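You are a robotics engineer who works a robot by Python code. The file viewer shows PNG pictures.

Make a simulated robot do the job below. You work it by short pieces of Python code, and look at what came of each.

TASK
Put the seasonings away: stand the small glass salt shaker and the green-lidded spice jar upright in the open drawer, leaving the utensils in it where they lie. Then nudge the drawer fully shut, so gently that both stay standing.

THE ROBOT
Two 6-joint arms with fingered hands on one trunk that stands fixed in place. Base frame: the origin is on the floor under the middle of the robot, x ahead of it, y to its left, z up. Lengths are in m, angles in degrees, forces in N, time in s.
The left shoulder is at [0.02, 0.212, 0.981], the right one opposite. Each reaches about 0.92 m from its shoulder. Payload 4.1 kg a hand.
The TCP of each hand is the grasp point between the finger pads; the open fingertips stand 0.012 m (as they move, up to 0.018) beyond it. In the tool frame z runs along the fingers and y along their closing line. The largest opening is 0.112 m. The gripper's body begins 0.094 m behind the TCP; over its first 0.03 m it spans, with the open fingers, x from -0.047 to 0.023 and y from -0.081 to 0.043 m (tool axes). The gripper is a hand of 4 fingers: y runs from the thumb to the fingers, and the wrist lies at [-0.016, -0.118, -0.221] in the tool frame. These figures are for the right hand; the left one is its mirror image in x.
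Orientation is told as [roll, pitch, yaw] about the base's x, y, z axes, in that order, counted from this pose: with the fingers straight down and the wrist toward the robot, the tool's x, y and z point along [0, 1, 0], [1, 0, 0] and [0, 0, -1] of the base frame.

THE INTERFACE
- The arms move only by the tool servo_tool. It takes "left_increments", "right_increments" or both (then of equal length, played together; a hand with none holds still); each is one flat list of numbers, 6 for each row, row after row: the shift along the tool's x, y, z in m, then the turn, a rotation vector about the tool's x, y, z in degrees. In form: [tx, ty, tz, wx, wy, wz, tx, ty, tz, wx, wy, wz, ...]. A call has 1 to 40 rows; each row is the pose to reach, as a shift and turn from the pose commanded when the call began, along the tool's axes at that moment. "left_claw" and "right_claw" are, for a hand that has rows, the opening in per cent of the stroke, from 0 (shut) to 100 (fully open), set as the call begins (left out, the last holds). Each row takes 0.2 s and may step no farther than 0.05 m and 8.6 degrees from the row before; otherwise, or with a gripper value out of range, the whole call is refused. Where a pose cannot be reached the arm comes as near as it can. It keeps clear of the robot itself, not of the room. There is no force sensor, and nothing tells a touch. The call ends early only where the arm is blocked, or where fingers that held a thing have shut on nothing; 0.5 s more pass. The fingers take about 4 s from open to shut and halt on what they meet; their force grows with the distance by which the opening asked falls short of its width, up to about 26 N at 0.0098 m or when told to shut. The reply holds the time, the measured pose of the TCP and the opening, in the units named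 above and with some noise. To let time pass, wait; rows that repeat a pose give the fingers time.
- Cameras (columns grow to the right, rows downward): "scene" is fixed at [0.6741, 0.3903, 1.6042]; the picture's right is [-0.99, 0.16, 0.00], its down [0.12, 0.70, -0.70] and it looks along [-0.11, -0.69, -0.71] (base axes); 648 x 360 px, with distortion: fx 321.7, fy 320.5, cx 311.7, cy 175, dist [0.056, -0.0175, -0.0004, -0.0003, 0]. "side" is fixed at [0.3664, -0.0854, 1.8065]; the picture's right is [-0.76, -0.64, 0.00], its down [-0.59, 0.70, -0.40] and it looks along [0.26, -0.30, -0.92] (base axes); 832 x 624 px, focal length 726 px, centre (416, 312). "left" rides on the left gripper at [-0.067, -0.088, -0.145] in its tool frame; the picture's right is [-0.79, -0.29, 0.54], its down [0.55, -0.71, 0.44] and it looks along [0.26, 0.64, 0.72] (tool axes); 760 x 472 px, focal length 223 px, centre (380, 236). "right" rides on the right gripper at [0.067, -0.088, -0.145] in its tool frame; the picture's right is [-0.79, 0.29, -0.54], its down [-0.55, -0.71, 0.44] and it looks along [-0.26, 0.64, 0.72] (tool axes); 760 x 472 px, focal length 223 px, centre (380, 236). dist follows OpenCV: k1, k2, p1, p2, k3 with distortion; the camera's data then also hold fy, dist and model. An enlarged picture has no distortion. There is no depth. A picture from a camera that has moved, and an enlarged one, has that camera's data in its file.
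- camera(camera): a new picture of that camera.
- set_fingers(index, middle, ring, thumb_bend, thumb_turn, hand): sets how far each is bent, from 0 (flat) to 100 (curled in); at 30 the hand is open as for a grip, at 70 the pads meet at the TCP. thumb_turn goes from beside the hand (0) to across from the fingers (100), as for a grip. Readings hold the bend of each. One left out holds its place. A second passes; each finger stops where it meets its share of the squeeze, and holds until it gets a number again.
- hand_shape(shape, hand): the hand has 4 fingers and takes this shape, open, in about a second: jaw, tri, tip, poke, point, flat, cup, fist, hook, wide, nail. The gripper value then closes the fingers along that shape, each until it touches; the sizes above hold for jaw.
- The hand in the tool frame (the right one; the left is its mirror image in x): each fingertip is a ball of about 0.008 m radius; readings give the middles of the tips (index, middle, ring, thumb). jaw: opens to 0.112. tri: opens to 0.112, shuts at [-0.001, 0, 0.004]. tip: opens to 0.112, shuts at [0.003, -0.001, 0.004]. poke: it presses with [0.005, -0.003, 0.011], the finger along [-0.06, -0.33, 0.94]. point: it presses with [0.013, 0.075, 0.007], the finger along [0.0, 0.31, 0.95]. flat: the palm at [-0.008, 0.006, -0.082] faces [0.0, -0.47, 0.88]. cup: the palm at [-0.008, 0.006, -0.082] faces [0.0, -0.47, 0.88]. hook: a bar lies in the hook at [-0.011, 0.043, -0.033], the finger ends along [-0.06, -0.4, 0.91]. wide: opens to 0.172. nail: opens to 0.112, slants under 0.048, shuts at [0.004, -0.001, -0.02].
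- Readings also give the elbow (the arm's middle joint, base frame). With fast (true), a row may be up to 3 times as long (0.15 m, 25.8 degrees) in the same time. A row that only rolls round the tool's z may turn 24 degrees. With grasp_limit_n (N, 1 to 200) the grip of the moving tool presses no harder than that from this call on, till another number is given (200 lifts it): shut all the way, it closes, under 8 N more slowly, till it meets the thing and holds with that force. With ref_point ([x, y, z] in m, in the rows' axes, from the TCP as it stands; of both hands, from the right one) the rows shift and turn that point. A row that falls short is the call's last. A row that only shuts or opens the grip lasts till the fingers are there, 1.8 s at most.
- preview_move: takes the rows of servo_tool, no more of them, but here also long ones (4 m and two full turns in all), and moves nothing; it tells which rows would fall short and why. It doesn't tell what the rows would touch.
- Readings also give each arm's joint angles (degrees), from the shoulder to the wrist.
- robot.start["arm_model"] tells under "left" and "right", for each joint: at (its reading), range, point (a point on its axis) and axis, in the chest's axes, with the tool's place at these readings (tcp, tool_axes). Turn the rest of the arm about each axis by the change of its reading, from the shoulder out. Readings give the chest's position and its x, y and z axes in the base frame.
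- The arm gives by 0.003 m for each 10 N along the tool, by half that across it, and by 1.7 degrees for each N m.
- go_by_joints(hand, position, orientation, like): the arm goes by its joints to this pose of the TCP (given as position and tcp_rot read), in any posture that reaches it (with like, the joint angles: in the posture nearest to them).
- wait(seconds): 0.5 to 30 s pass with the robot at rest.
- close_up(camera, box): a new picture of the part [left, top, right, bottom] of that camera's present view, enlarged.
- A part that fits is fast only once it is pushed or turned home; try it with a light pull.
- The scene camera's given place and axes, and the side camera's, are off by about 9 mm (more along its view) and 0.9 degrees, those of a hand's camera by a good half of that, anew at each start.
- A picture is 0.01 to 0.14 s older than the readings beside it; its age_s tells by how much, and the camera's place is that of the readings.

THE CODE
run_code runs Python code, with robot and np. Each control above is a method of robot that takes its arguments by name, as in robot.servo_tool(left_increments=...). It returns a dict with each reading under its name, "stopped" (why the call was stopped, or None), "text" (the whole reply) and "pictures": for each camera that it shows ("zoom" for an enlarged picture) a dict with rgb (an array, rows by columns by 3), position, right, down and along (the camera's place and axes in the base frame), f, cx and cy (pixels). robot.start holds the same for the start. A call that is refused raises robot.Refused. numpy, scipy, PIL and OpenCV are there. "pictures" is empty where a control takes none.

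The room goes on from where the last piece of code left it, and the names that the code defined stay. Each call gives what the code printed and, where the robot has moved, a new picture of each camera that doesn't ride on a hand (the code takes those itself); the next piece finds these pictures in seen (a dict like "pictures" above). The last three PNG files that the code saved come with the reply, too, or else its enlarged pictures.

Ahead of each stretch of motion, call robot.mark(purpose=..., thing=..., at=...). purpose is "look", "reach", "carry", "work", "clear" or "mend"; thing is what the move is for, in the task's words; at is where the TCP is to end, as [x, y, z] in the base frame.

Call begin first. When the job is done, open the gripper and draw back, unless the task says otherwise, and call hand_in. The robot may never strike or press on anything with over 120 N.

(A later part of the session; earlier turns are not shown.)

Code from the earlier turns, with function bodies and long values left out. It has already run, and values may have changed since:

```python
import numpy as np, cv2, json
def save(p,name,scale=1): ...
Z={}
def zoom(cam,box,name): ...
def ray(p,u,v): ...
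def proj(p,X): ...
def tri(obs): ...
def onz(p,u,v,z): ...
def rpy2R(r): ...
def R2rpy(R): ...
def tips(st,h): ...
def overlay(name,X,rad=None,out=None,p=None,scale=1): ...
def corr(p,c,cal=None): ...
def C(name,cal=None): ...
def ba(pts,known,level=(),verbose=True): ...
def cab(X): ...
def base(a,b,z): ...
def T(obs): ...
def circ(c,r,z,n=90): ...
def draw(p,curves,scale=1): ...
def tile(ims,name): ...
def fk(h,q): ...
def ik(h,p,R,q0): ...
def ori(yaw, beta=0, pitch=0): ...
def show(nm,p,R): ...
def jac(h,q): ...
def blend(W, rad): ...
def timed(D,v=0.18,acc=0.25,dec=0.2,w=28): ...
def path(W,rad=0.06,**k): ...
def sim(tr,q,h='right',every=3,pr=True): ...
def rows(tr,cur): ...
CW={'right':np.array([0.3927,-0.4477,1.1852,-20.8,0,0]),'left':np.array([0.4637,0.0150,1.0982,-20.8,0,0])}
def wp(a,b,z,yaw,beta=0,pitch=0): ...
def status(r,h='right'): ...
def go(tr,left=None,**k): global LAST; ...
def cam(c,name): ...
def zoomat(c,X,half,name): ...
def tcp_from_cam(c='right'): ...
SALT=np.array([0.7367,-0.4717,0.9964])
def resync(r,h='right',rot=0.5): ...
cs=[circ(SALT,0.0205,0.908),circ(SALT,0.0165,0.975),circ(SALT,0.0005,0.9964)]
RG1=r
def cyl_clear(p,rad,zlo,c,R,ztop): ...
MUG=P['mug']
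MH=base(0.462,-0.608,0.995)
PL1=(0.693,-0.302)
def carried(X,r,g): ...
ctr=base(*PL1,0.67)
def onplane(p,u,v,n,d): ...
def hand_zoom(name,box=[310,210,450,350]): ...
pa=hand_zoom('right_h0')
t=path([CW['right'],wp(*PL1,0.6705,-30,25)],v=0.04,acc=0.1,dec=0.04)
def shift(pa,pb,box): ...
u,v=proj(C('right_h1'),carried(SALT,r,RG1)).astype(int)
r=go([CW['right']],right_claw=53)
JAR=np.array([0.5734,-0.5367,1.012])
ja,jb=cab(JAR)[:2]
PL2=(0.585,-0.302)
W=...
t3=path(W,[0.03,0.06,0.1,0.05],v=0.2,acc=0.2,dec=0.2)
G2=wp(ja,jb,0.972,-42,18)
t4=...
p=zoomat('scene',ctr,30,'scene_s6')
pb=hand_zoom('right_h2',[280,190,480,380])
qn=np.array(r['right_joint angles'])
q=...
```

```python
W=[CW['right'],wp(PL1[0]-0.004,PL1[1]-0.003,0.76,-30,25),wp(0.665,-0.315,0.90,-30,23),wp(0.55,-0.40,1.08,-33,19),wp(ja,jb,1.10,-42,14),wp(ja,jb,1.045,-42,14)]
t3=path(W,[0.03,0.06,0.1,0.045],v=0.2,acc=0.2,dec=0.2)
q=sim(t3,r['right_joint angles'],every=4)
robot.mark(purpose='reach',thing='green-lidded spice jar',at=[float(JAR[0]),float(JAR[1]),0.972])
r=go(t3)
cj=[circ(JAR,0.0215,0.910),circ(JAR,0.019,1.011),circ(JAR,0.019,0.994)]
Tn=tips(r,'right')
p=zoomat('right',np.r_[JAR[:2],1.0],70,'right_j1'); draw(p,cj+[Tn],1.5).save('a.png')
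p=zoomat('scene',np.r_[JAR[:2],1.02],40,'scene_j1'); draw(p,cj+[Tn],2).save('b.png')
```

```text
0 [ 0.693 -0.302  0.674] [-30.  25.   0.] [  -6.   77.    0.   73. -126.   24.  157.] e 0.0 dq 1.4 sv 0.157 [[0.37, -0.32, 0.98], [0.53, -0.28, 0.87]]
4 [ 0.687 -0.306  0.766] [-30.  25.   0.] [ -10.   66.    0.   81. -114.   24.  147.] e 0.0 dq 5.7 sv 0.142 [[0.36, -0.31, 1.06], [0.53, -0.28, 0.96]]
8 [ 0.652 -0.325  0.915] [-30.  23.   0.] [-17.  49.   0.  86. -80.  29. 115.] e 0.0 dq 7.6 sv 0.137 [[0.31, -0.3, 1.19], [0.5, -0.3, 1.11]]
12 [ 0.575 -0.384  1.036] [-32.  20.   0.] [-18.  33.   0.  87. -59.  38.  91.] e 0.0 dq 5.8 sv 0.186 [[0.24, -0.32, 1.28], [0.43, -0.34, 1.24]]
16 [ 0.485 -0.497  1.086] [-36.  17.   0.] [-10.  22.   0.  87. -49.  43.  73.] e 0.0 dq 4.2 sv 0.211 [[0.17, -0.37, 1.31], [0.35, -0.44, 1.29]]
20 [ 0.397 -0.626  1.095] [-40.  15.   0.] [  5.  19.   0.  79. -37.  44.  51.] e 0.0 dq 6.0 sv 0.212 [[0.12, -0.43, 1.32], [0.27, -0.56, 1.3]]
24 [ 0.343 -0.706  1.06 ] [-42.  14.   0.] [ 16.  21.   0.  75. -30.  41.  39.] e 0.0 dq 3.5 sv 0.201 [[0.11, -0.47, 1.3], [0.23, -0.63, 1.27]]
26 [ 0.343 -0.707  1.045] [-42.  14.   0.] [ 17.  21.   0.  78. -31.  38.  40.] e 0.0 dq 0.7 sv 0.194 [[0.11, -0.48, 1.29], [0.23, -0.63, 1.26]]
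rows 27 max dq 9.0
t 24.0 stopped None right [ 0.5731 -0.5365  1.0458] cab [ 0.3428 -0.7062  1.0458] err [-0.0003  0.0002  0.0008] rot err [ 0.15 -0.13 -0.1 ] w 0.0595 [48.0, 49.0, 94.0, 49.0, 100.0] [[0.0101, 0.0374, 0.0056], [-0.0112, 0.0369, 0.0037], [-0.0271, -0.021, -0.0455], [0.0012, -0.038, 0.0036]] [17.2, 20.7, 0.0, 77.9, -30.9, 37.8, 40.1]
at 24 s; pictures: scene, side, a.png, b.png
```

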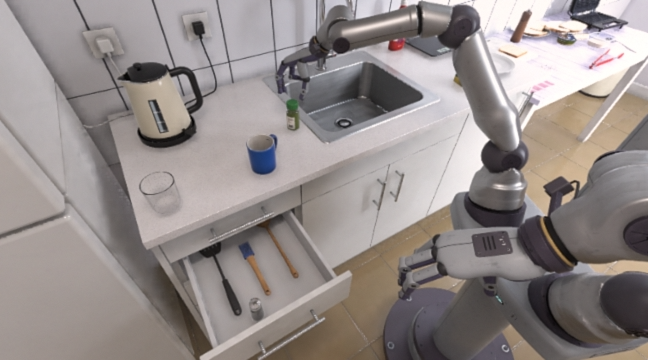

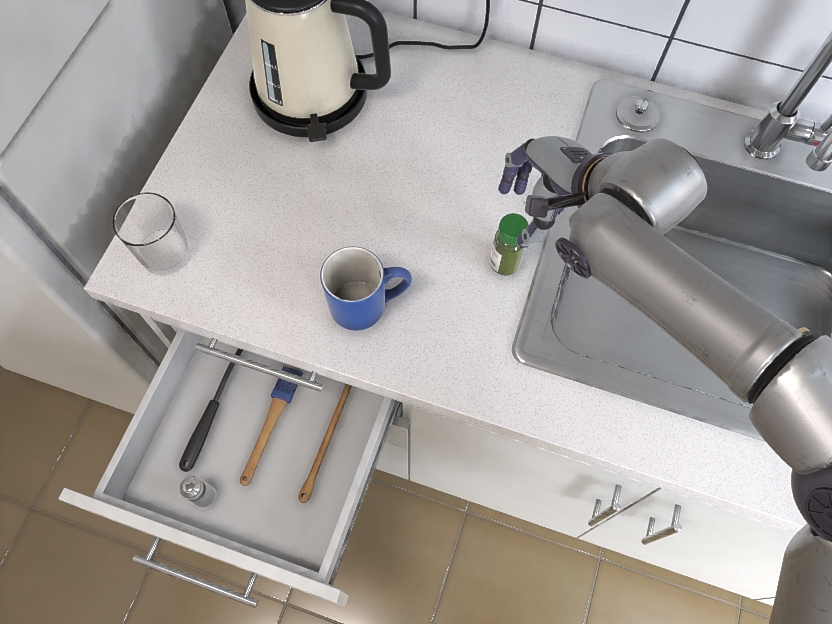

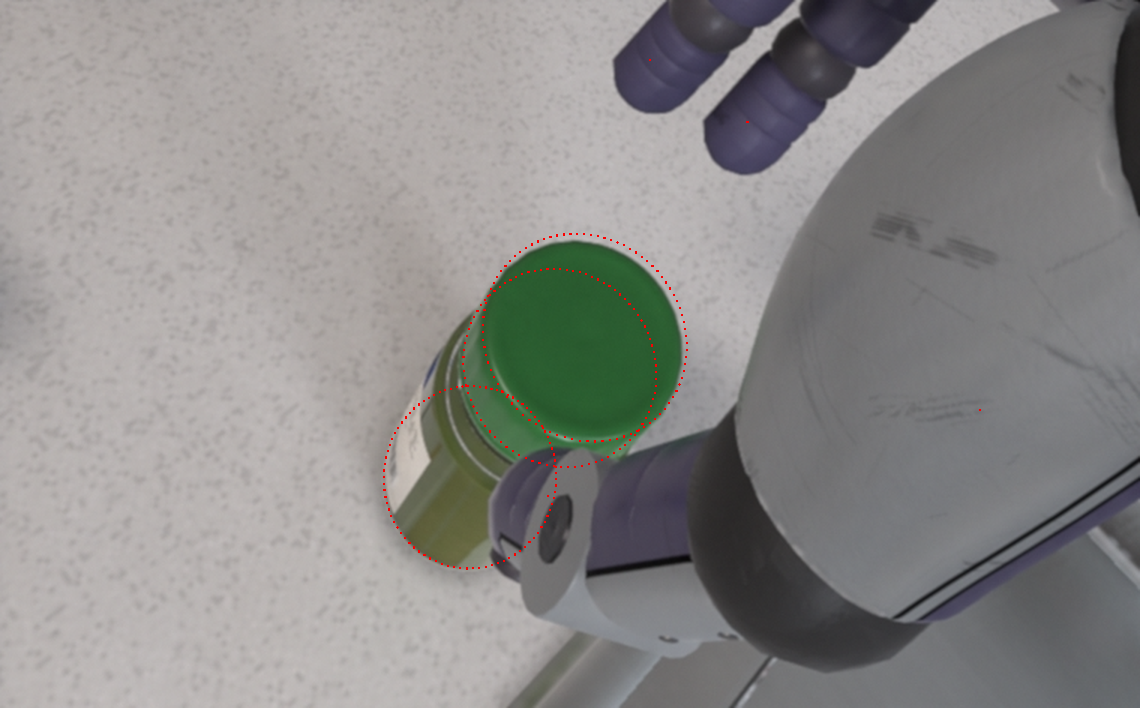

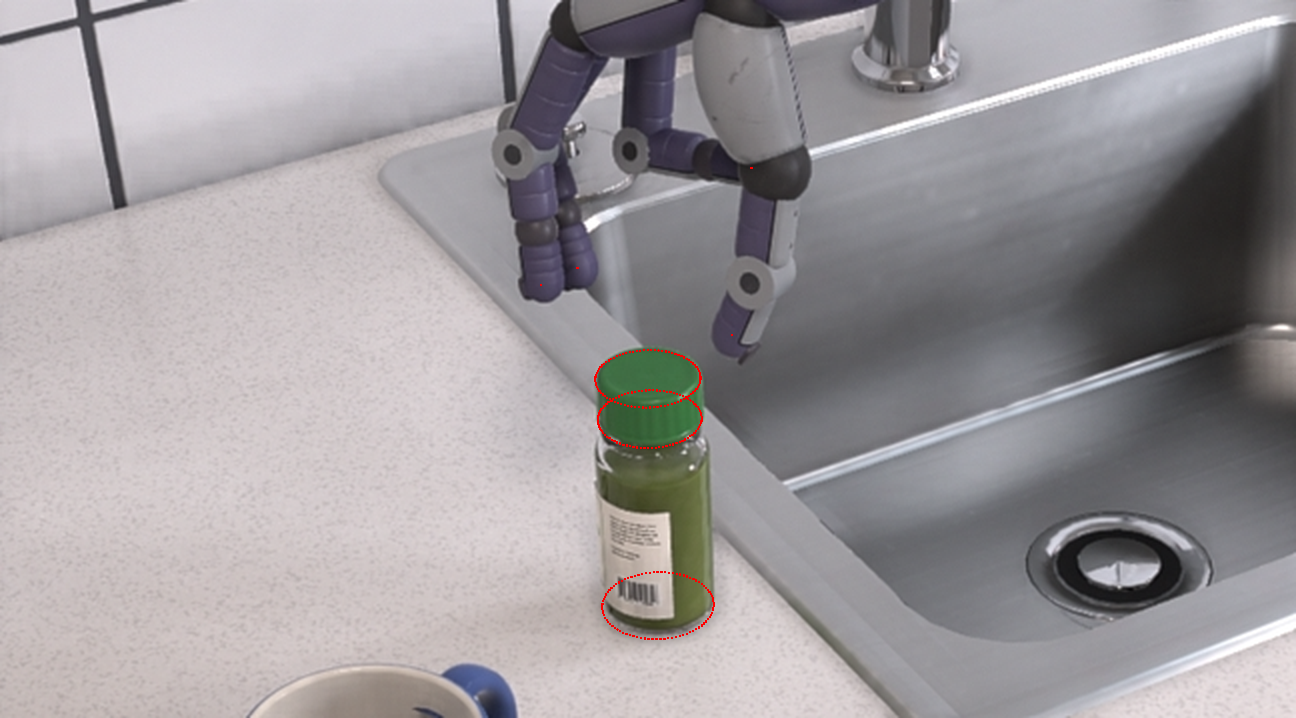

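```python
G2=np.r_[0.5732,-0.5367,0.974,-42,14,0]
r=go(path([CW['right'],G2],v=0.1,acc=0.15,dec=0.12),right_claw=60)
Tn=tips(r,'right'); print((np.r_[JAR[:2],0.970]-r['right_position'])@rpy2R(r['right_tcp_rot']))
p=zoomat('right',np.r_[JAR[:2],0.98],70,'right_j2'); draw(p,cj+[Tn],1.5).save('a.png')
p=zoomat('scene',np.r_[JAR[:2],0.99],32,'scene_j2'); draw(p,[Tn],2).save('b.png')
```

```text
t 26.1 stopped None right [ 0.5709 -0.5377  0.9733] cab [ 0.3403 -0.7066  0.9733] err [-0.0023 -0.001  -0.0007] rot err [ 0.02 -0.28  0.1 ] w 0.0678 [46.0, 46.0, 94.0, 46.0, 100.0] [[0.0102, 0.0404, 0.0053], [-0.0114, 0.0408, 0.004], [-0.0271, -0.021, -0.0455], [0.0001, -0.0423, 0.0037]] [20.9, 22.4, 0.0, 90.1, -40.5, 24.2, 49.9]
[0.0015 0.0012 0.0038]
at 26 s; pictures: scene, side, a.png, b.png
```

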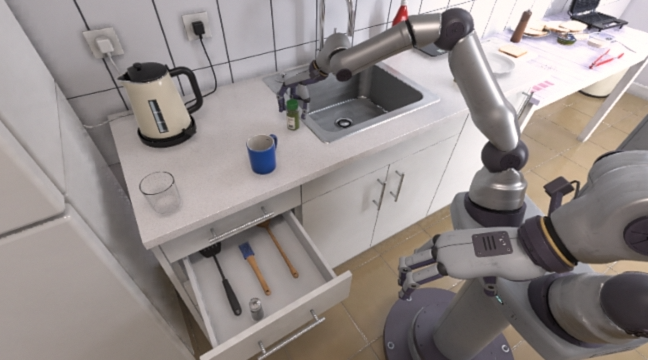

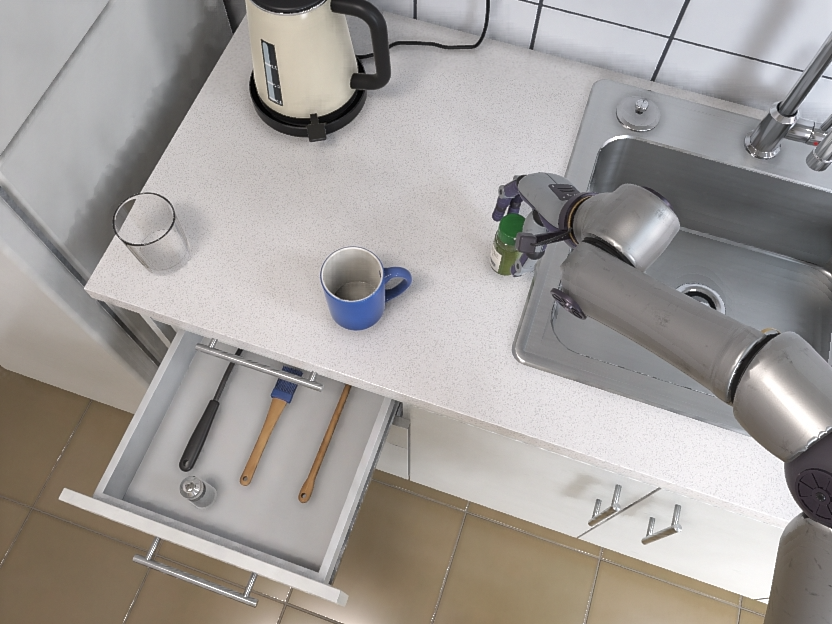

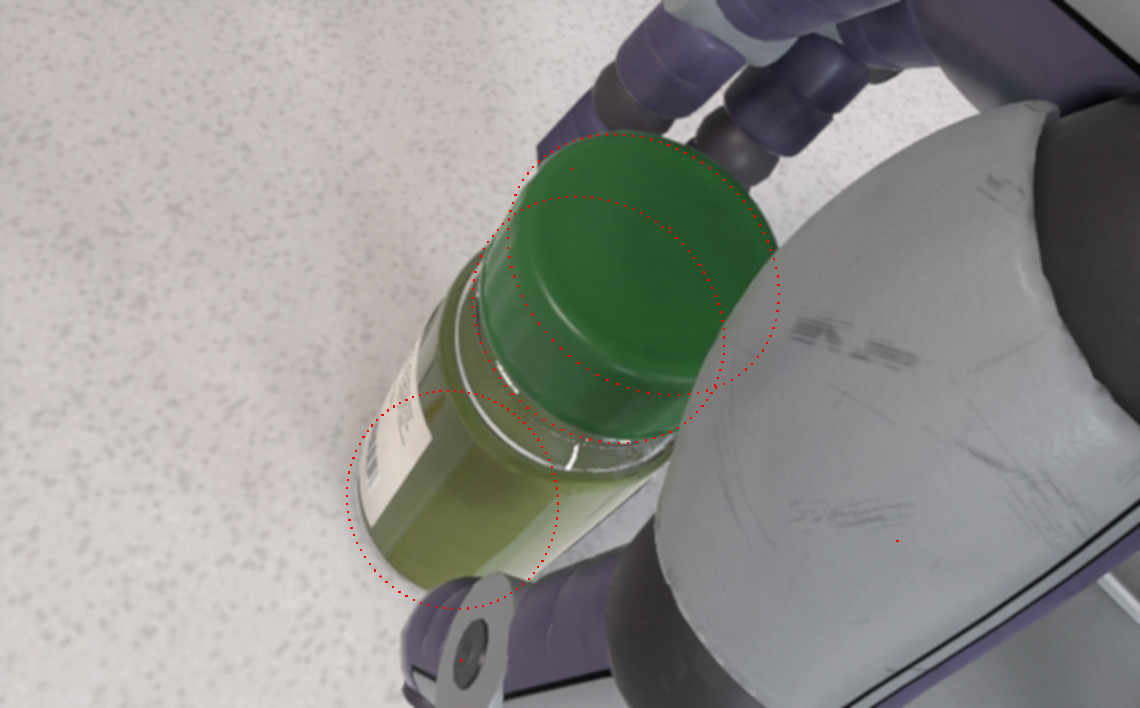

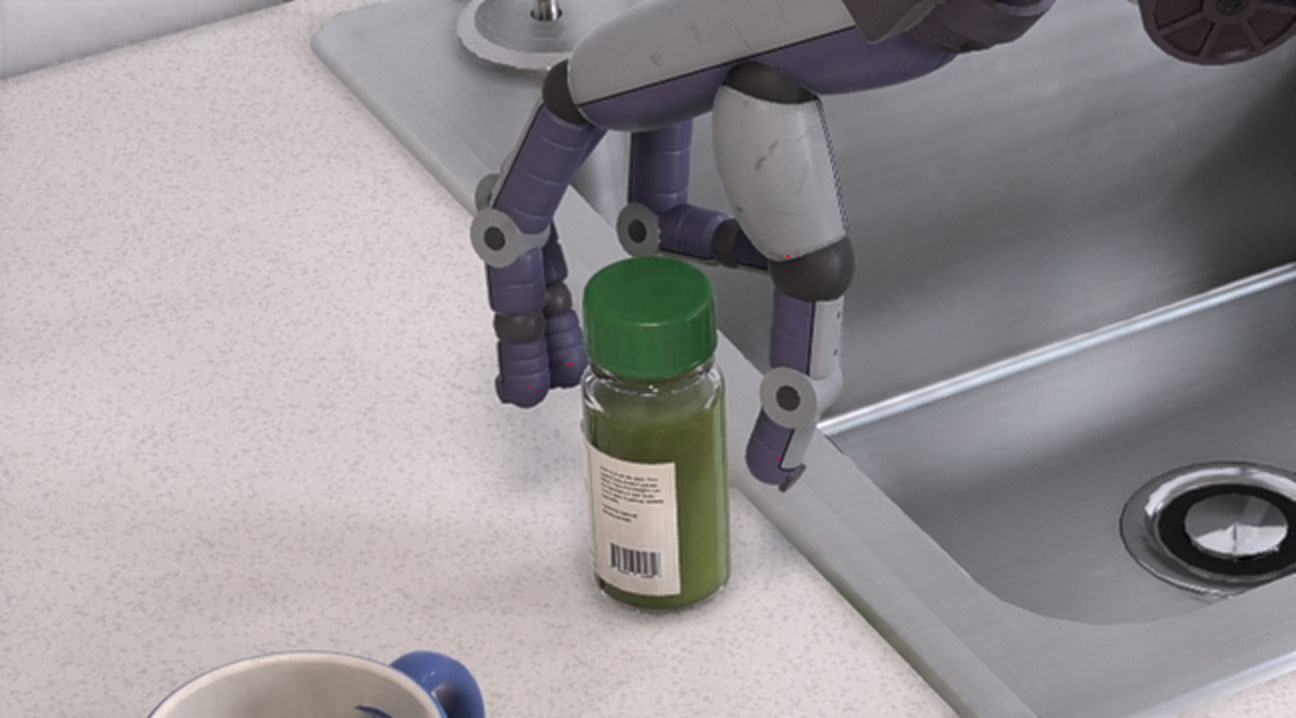

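```python
G2b=G2+np.r_[0.0022,0.0006,0,0,0,0]
r=go([G2b,G2b],right_claw=0,grasp_limit_n=10)
Tn=tips(r,'right'); RG2=r
p=zoomat('right',np.r_[JAR[:2],0.98],70,'right_j3'); draw(p,cj+[Tn],1.5).save('a.png')
p=zoomat('scene',np.r_[JAR[:2],0.99],32,'scene_j3'); draw(p,[Tn],2).save('b.png')
PL2=(0.586,-0.305)
W=[CW['right'],wp(ja,jb,1.10,-42,14),wp(0.51,-0.37,1.06,-31,14),wp(*PL2,0.87,-27,14),wp(*PL2,0.705,-27,14)]
D=blend(W,[0.07,0.11,0.08]); t4=timed(D,v=0.18,acc=0.2,dec=0.15)
print('jar-mug',min(min(cyl_clear(w,0.022,w[2]-0.066,MUG,0.042,1.004),cyl_clear(w,0.022,w[2]-0.066,MH,0.022,0.995)) for w in D))
print('counter',min(w[2]-0.066-0.909 for w in D if -0.68<cab(w[:3])[1]<-0.44))
q=sim(t4,r['right_joint angles'],every=4)
```

```text
t 26.9 stopped None right [ 0.5736 -0.5365  0.9744] cab [ 0.3433 -0.7064  0.9744] err [-0.0018 -0.0004  0.0004] rot err [ 0.02 -0.28  0.1 ] w 0.0507 [52.0, 53.0, 94.0, 51.0, 100.0] [[0.0087, 0.0334, 0.0049], [-0.011, 0.0308, 0.0041], [-0.0271, -0.021, -0.0455], [0.0008, -0.0342, 0.004]] [20.7, 22.7, 0.0, 89.7, -40.6, 24.4, 50.1]
jar-mug 0.030127665520145407
counter 0.09228963661678113
0 [ 0.345 -0.707  0.978] [-42.  14.   0.] [ 20.  23.   0.  89. -40.  26.  50.] e 0.0 dq 1.2 sv 0.138 [[0.11, -0.49, 1.26], [0.23, -0.63, 1.19]]
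4 [ 0.347 -0.7    1.068] [-42.  14.   0.] [ 15.  20.   0.  74. -30.  42.  39.] e 0.0 dq 5.9 sv 0.204 [[0.11, -0.47, 1.3], [0.23, -0.63, 1.28]]
8 [ 0.405 -0.582  1.085] [-38.  14.   0.] [  1.  16.   0.  88. -44.  42.  60.] e 0.0 dq 6.1 sv 0.215 [[0.12, -0.41, 1.32], [0.28, -0.52, 1.3]]
12 [ 0.467 -0.457  1.07 ] [-34.  14.   0.] [-13.  19.   0.  97. -55.  42.  80.] e 0.0 dq 4.4 sv 0.222 [[0.15, -0.35, 1.31], [0.34, -0.4, 1.28]]
16 [ 0.531 -0.355  1.003] [-30.  14.   0.] [-20.  29.   0. 102. -69.  38. 100.] e 0.0 dq 5.8 sv 0.2 [[0.21, -0.31, 1.28], [0.4, -0.31, 1.21]]
20 [ 0.577 -0.313  0.878] [-27.  14.   0.] [-16.  43.   0. 104. -95.  32. 127.] e 0.0 dq 7.5 sv 0.175 [[0.28, -0.3, 1.19], [0.45, -0.27, 1.09]]
24 [ 0.586 -0.305  0.751] [-27.  14.   0.] [  -9.   57.    0.  103. -122.   33.  151.] e 0.0 dq 4.8 sv 0.211 [[0.32, -0.32, 1.1], [0.46, -0.26, 0.96]]
28 [ 0.586 -0.305  0.705] [-27.  14.   0.] [  -7.   62.    0.  101. -130.   34.  157.] e 0.0 dq 0.4 sv 0.231 [[0.33, -0.33, 1.06], [0.46, -0.26, 0.92]]
rows 29 max dq 7.8
at 27 s; pictures: scene, side, a.png, b.png
```

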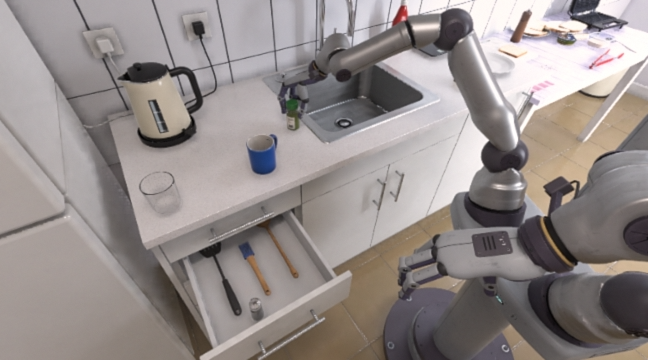

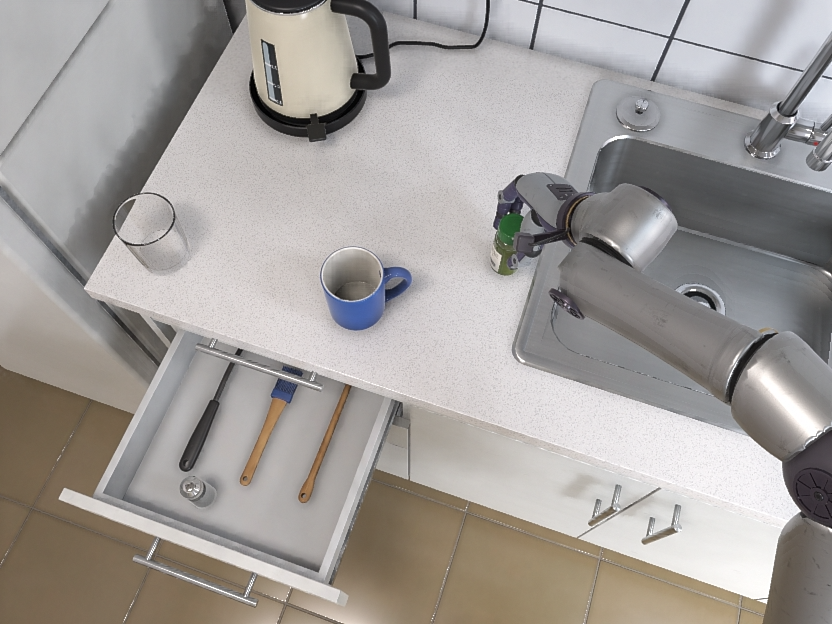

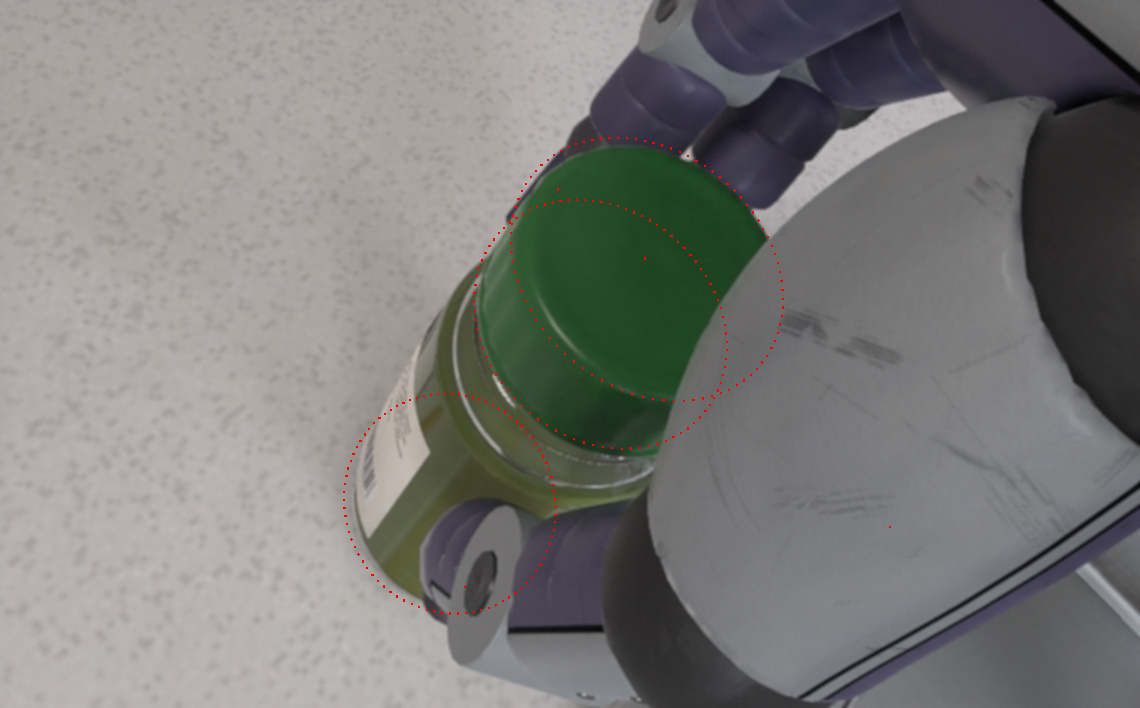

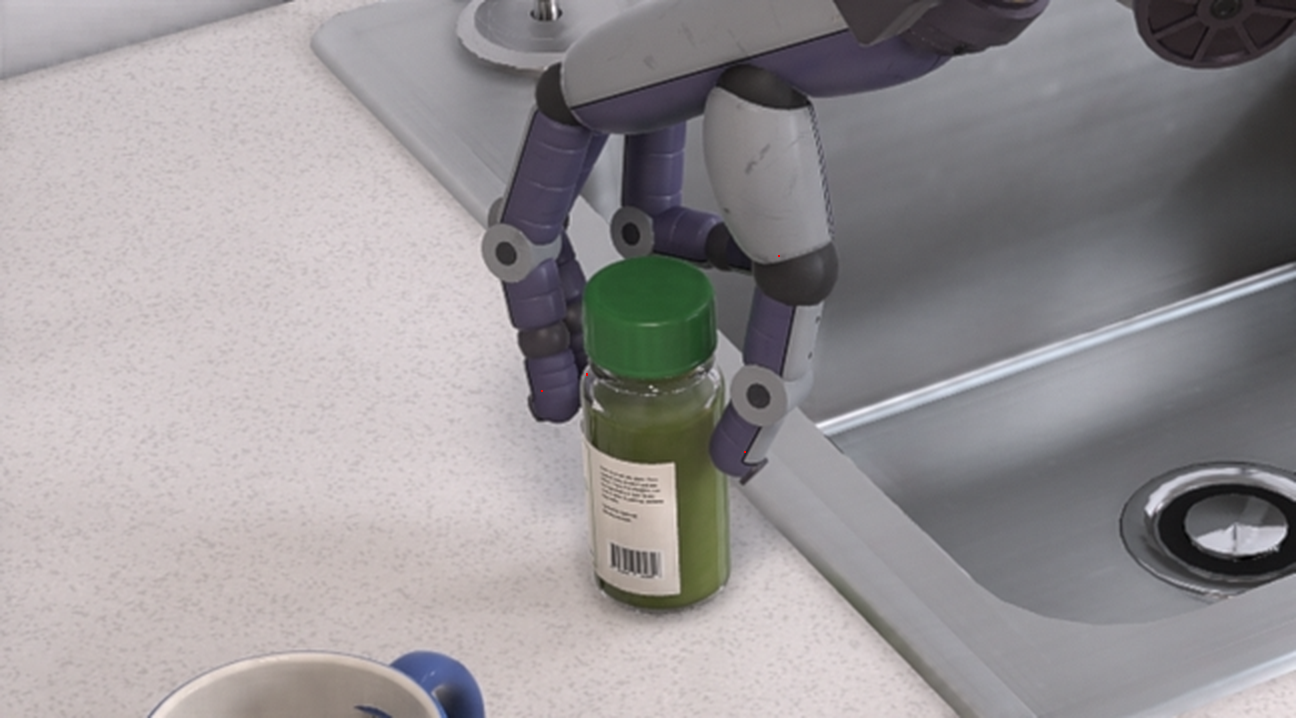

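```python
r=robot.wait(seconds=0.6); status(r); RG2=r
Tn=tips(r,'right')
pa=hand_zoom('right_h3'); draw(C('right_h3'),cj+[Tn],1.5).save('a.png')
p=zoomat('scene',np.r_[JAR[:2],0.99],32,'scene_j3'); draw(p,[Tn],2).save('b.png')
W=[CW['right'],wp(ja,jb,1.105,-42,14),wp(0.50,-0.37,1.07,-31,14),wp(*PL2,0.87,-27,14),wp(*PL2,0.705,-27,14)]
D=blend(W,[0.065,0.11,0.08]); t4=timed(D,v=0.18,acc=0.2,dec=0.15)
print('jar-mug',min(min(cyl_clear(w,0.022,w[2]-0.066,MUG,0.042,1.004),cyl_clear(w,0.022,w[2]-0.066,MH,0.022,0.995)) for w in D))
q=sim(t4,r['right_joint angles'],every=6)
```

```text
t 27.8 stopped None right [ 0.5735 -0.5365  0.9742] cab [ 0.3432 -0.7064  0.9742] err [-0.0019 -0.0004  0.0002] rot err [ 0.08 -0.21  0.1 ] w 0.0377 [59.0, 58.0, 96.0, 55.0, 100.0] [[0.0081, 0.0236, 0.0042], [-0.0109, 0.0247, 0.0038], [-0.0276, -0.0225, -0.0502], [-0.0002, -0.0282, 0.0032]] [20.7, 22.7, 0.0, 89.8, -40.6, 24.4, 50.1]
jar-mug 0.03769800970178177
0 [ 0.345 -0.707  0.978] [-42.  14.   0.] [ 20.  23.   0.  89. -40.  26.  50.] e 0.0 dq 1.2 sv 0.138 [[0.11, -0.49, 1.26], [0.23, -0.63, 1.19]]
6 [ 0.37  -0.648  1.099] [-40.  14.   0.] [  8.  18.   0.  77. -35.  46.  46.] e 0.0 dq 5.5 sv 0.216 [[0.11, -0.44, 1.32], [0.25, -0.58, 1.31]]
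12 [ 0.461 -0.455  1.078] [-34.  14.   0.] [-14.  18.   0.  97. -55.  44.  79.] e 0.0 dq 4.6 sv 0.228 [[0.14, -0.35, 1.32], [0.34, -0.4, 1.29]]
18 [ 0.553 -0.33   0.947] [-29.  14.   0.] [-19.  35.   0. 104. -81.  34. 113.] e 0.0 dq 6.6 sv 0.181 [[0.24, -0.3, 1.24], [0.42, -0.29, 1.16]]
24 [ 0.586 -0.305  0.752] [-27.  14.   0.] [  -9.   57.    0.  103. -122.   33.  151.] e 0.0 dq 5.0 sv 0.211 [[0.32, -0.32, 1.1], [0.46, -0.26, 0.96]]
28 [ 0.586 -0.305  0.705] [-27.  14.   0.] [  -7.   62.    0.  101. -130.   34.  157.] e 0.0 dq 0.4 sv 0.231 [[0.33, -0.33, 1.06], [0.46, -0.26, 0.92]]
rows 29 max dq 7.8
at 28 s; pictures: scene, side, a.png, b.png
```

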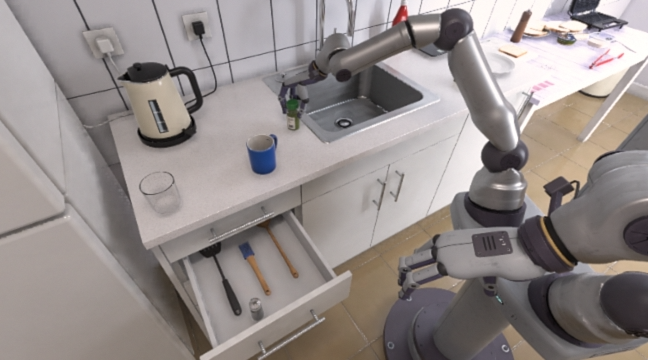

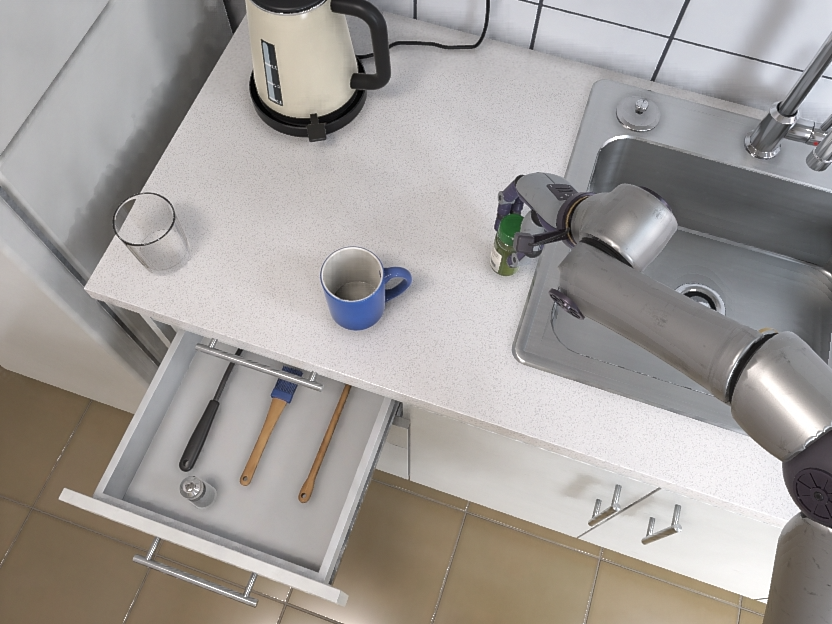

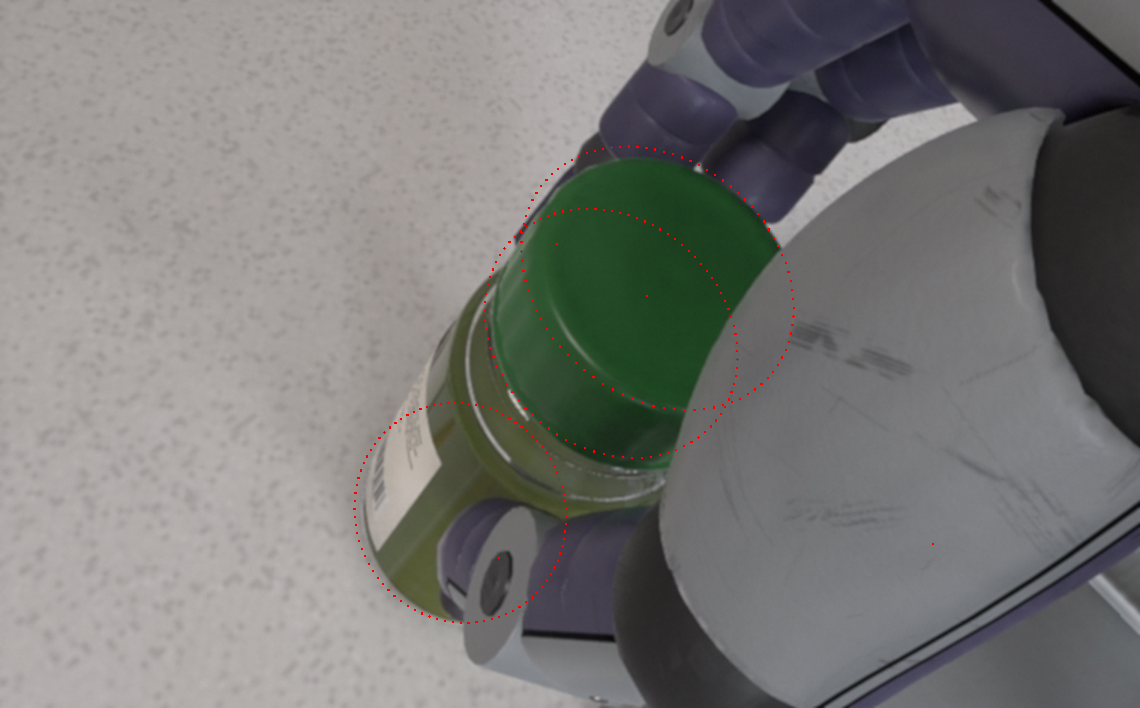

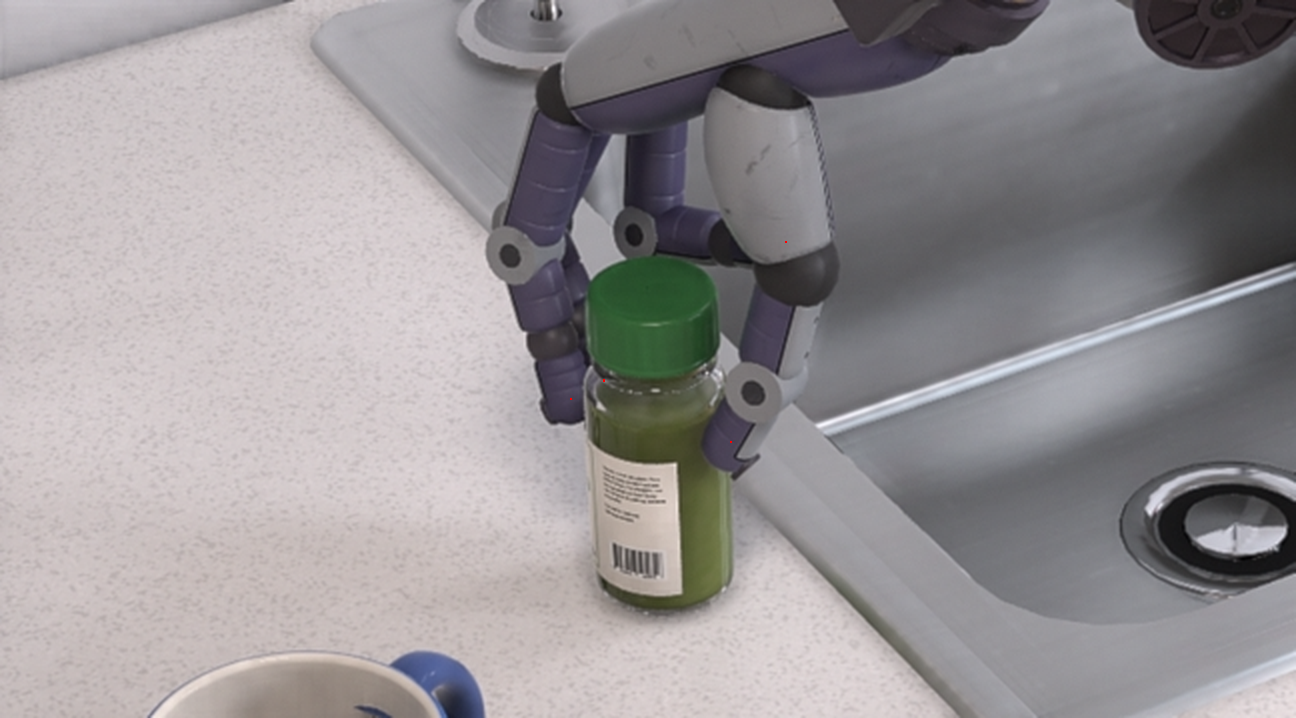

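```python
def timed2(D,v=0.18,acc=0.2,dec=0.15,w=28,vend=0.025,dend=0.012,vfun=None):
    d=np.diff(D,axis=0); ds=np.maximum(np.linalg.norm(d[:,:3],axis=1),np.linalg.norm(d[:,3:],axis=1)*v/w)
    keep=np.r_[True,ds>1e-7]; D=D[keep]; s=np.r_[0,np.cumsum(ds[ds>1e-7])]; Lt=s[-1]
    ss=np.linspace(0,Lt,4000); rem=np.maximum(Lt-ss,0)
    vv=np.minimum.reduce([np.full_like(ss,v),np.sqrt(2*acc*ss),np.sqrt(vend**2+2*dec*np.maximum(rem-dend,0)),np.sqrt(2*0.06*rem)+np.maximum(rem-dend,0)*10])
    t=np.r_[0,np.cumsum(np.diff(ss)/((vv[1:]+vv[:-1])/2))]
    n=int(np.ceil(t[-1]/0.2)); sk=np.interp(np.linspace(0,t[-1],n+1)[1:],t,ss)
    return np.array([np.interp(sk,s,D[:,j]) for j in range(D.shape[1])]).T
W[-1]=wp(*PL2,0.685,-27,14)
t4=timed2(blend(W,[0.065,0.11,0.08])); print(len(t4),t4[-9:,2])
robot.mark(purpose='carry',thing='green-lidded spice jar',at=[float(x) for x in base(*PL2,0.686)])
r=go(t4)
Tn=tips(r,'right'); cj2=[carried(c,r,RG2) for c in cj]; ctr2=base(*PL2,0.68)
pb=hand_zoom('right_h4')
tile([draw(pa,[],1.5).crop((300,100,850,708)),draw(pb,[],1.5).crop((300,100,850,708))],'a.png')
p=zoomat('scene',ctr2,35,'scene_j4'); draw(p,cj2,2).save('b.png')
p=zoomat('left',ctr2,45,'left_j4'); draw(p,cj2,1.5).save('c.png')
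```

```text
32 [0.7793 0.7508 0.7281 0.7113 0.7004 0.6946 0.6897 0.6862 0.685 ]
t 34.7 stopped None right [ 0.6566 -0.0748  0.6864] cab [ 0.5862 -0.3051  0.6864] err [ 0.0002 -0.      0.0014] rot err [-0.09 -0.4   0.2 ] w 0.0331 [59.0, 58.0, 100.0, 57.0, 100.0] [[0.0081, 0.0236, 0.0042], [-0.011, 0.0235, 0.0044], [-0.0277, -0.0245, -0.0621], [-0.0001, -0.0277, 0.0044]] [-5.6, 64.7, 0.0, 99.9, -132.9, 34.7, 159.0]
at 35 s; pictures: scene, side, a.png, b.png, c.png
```

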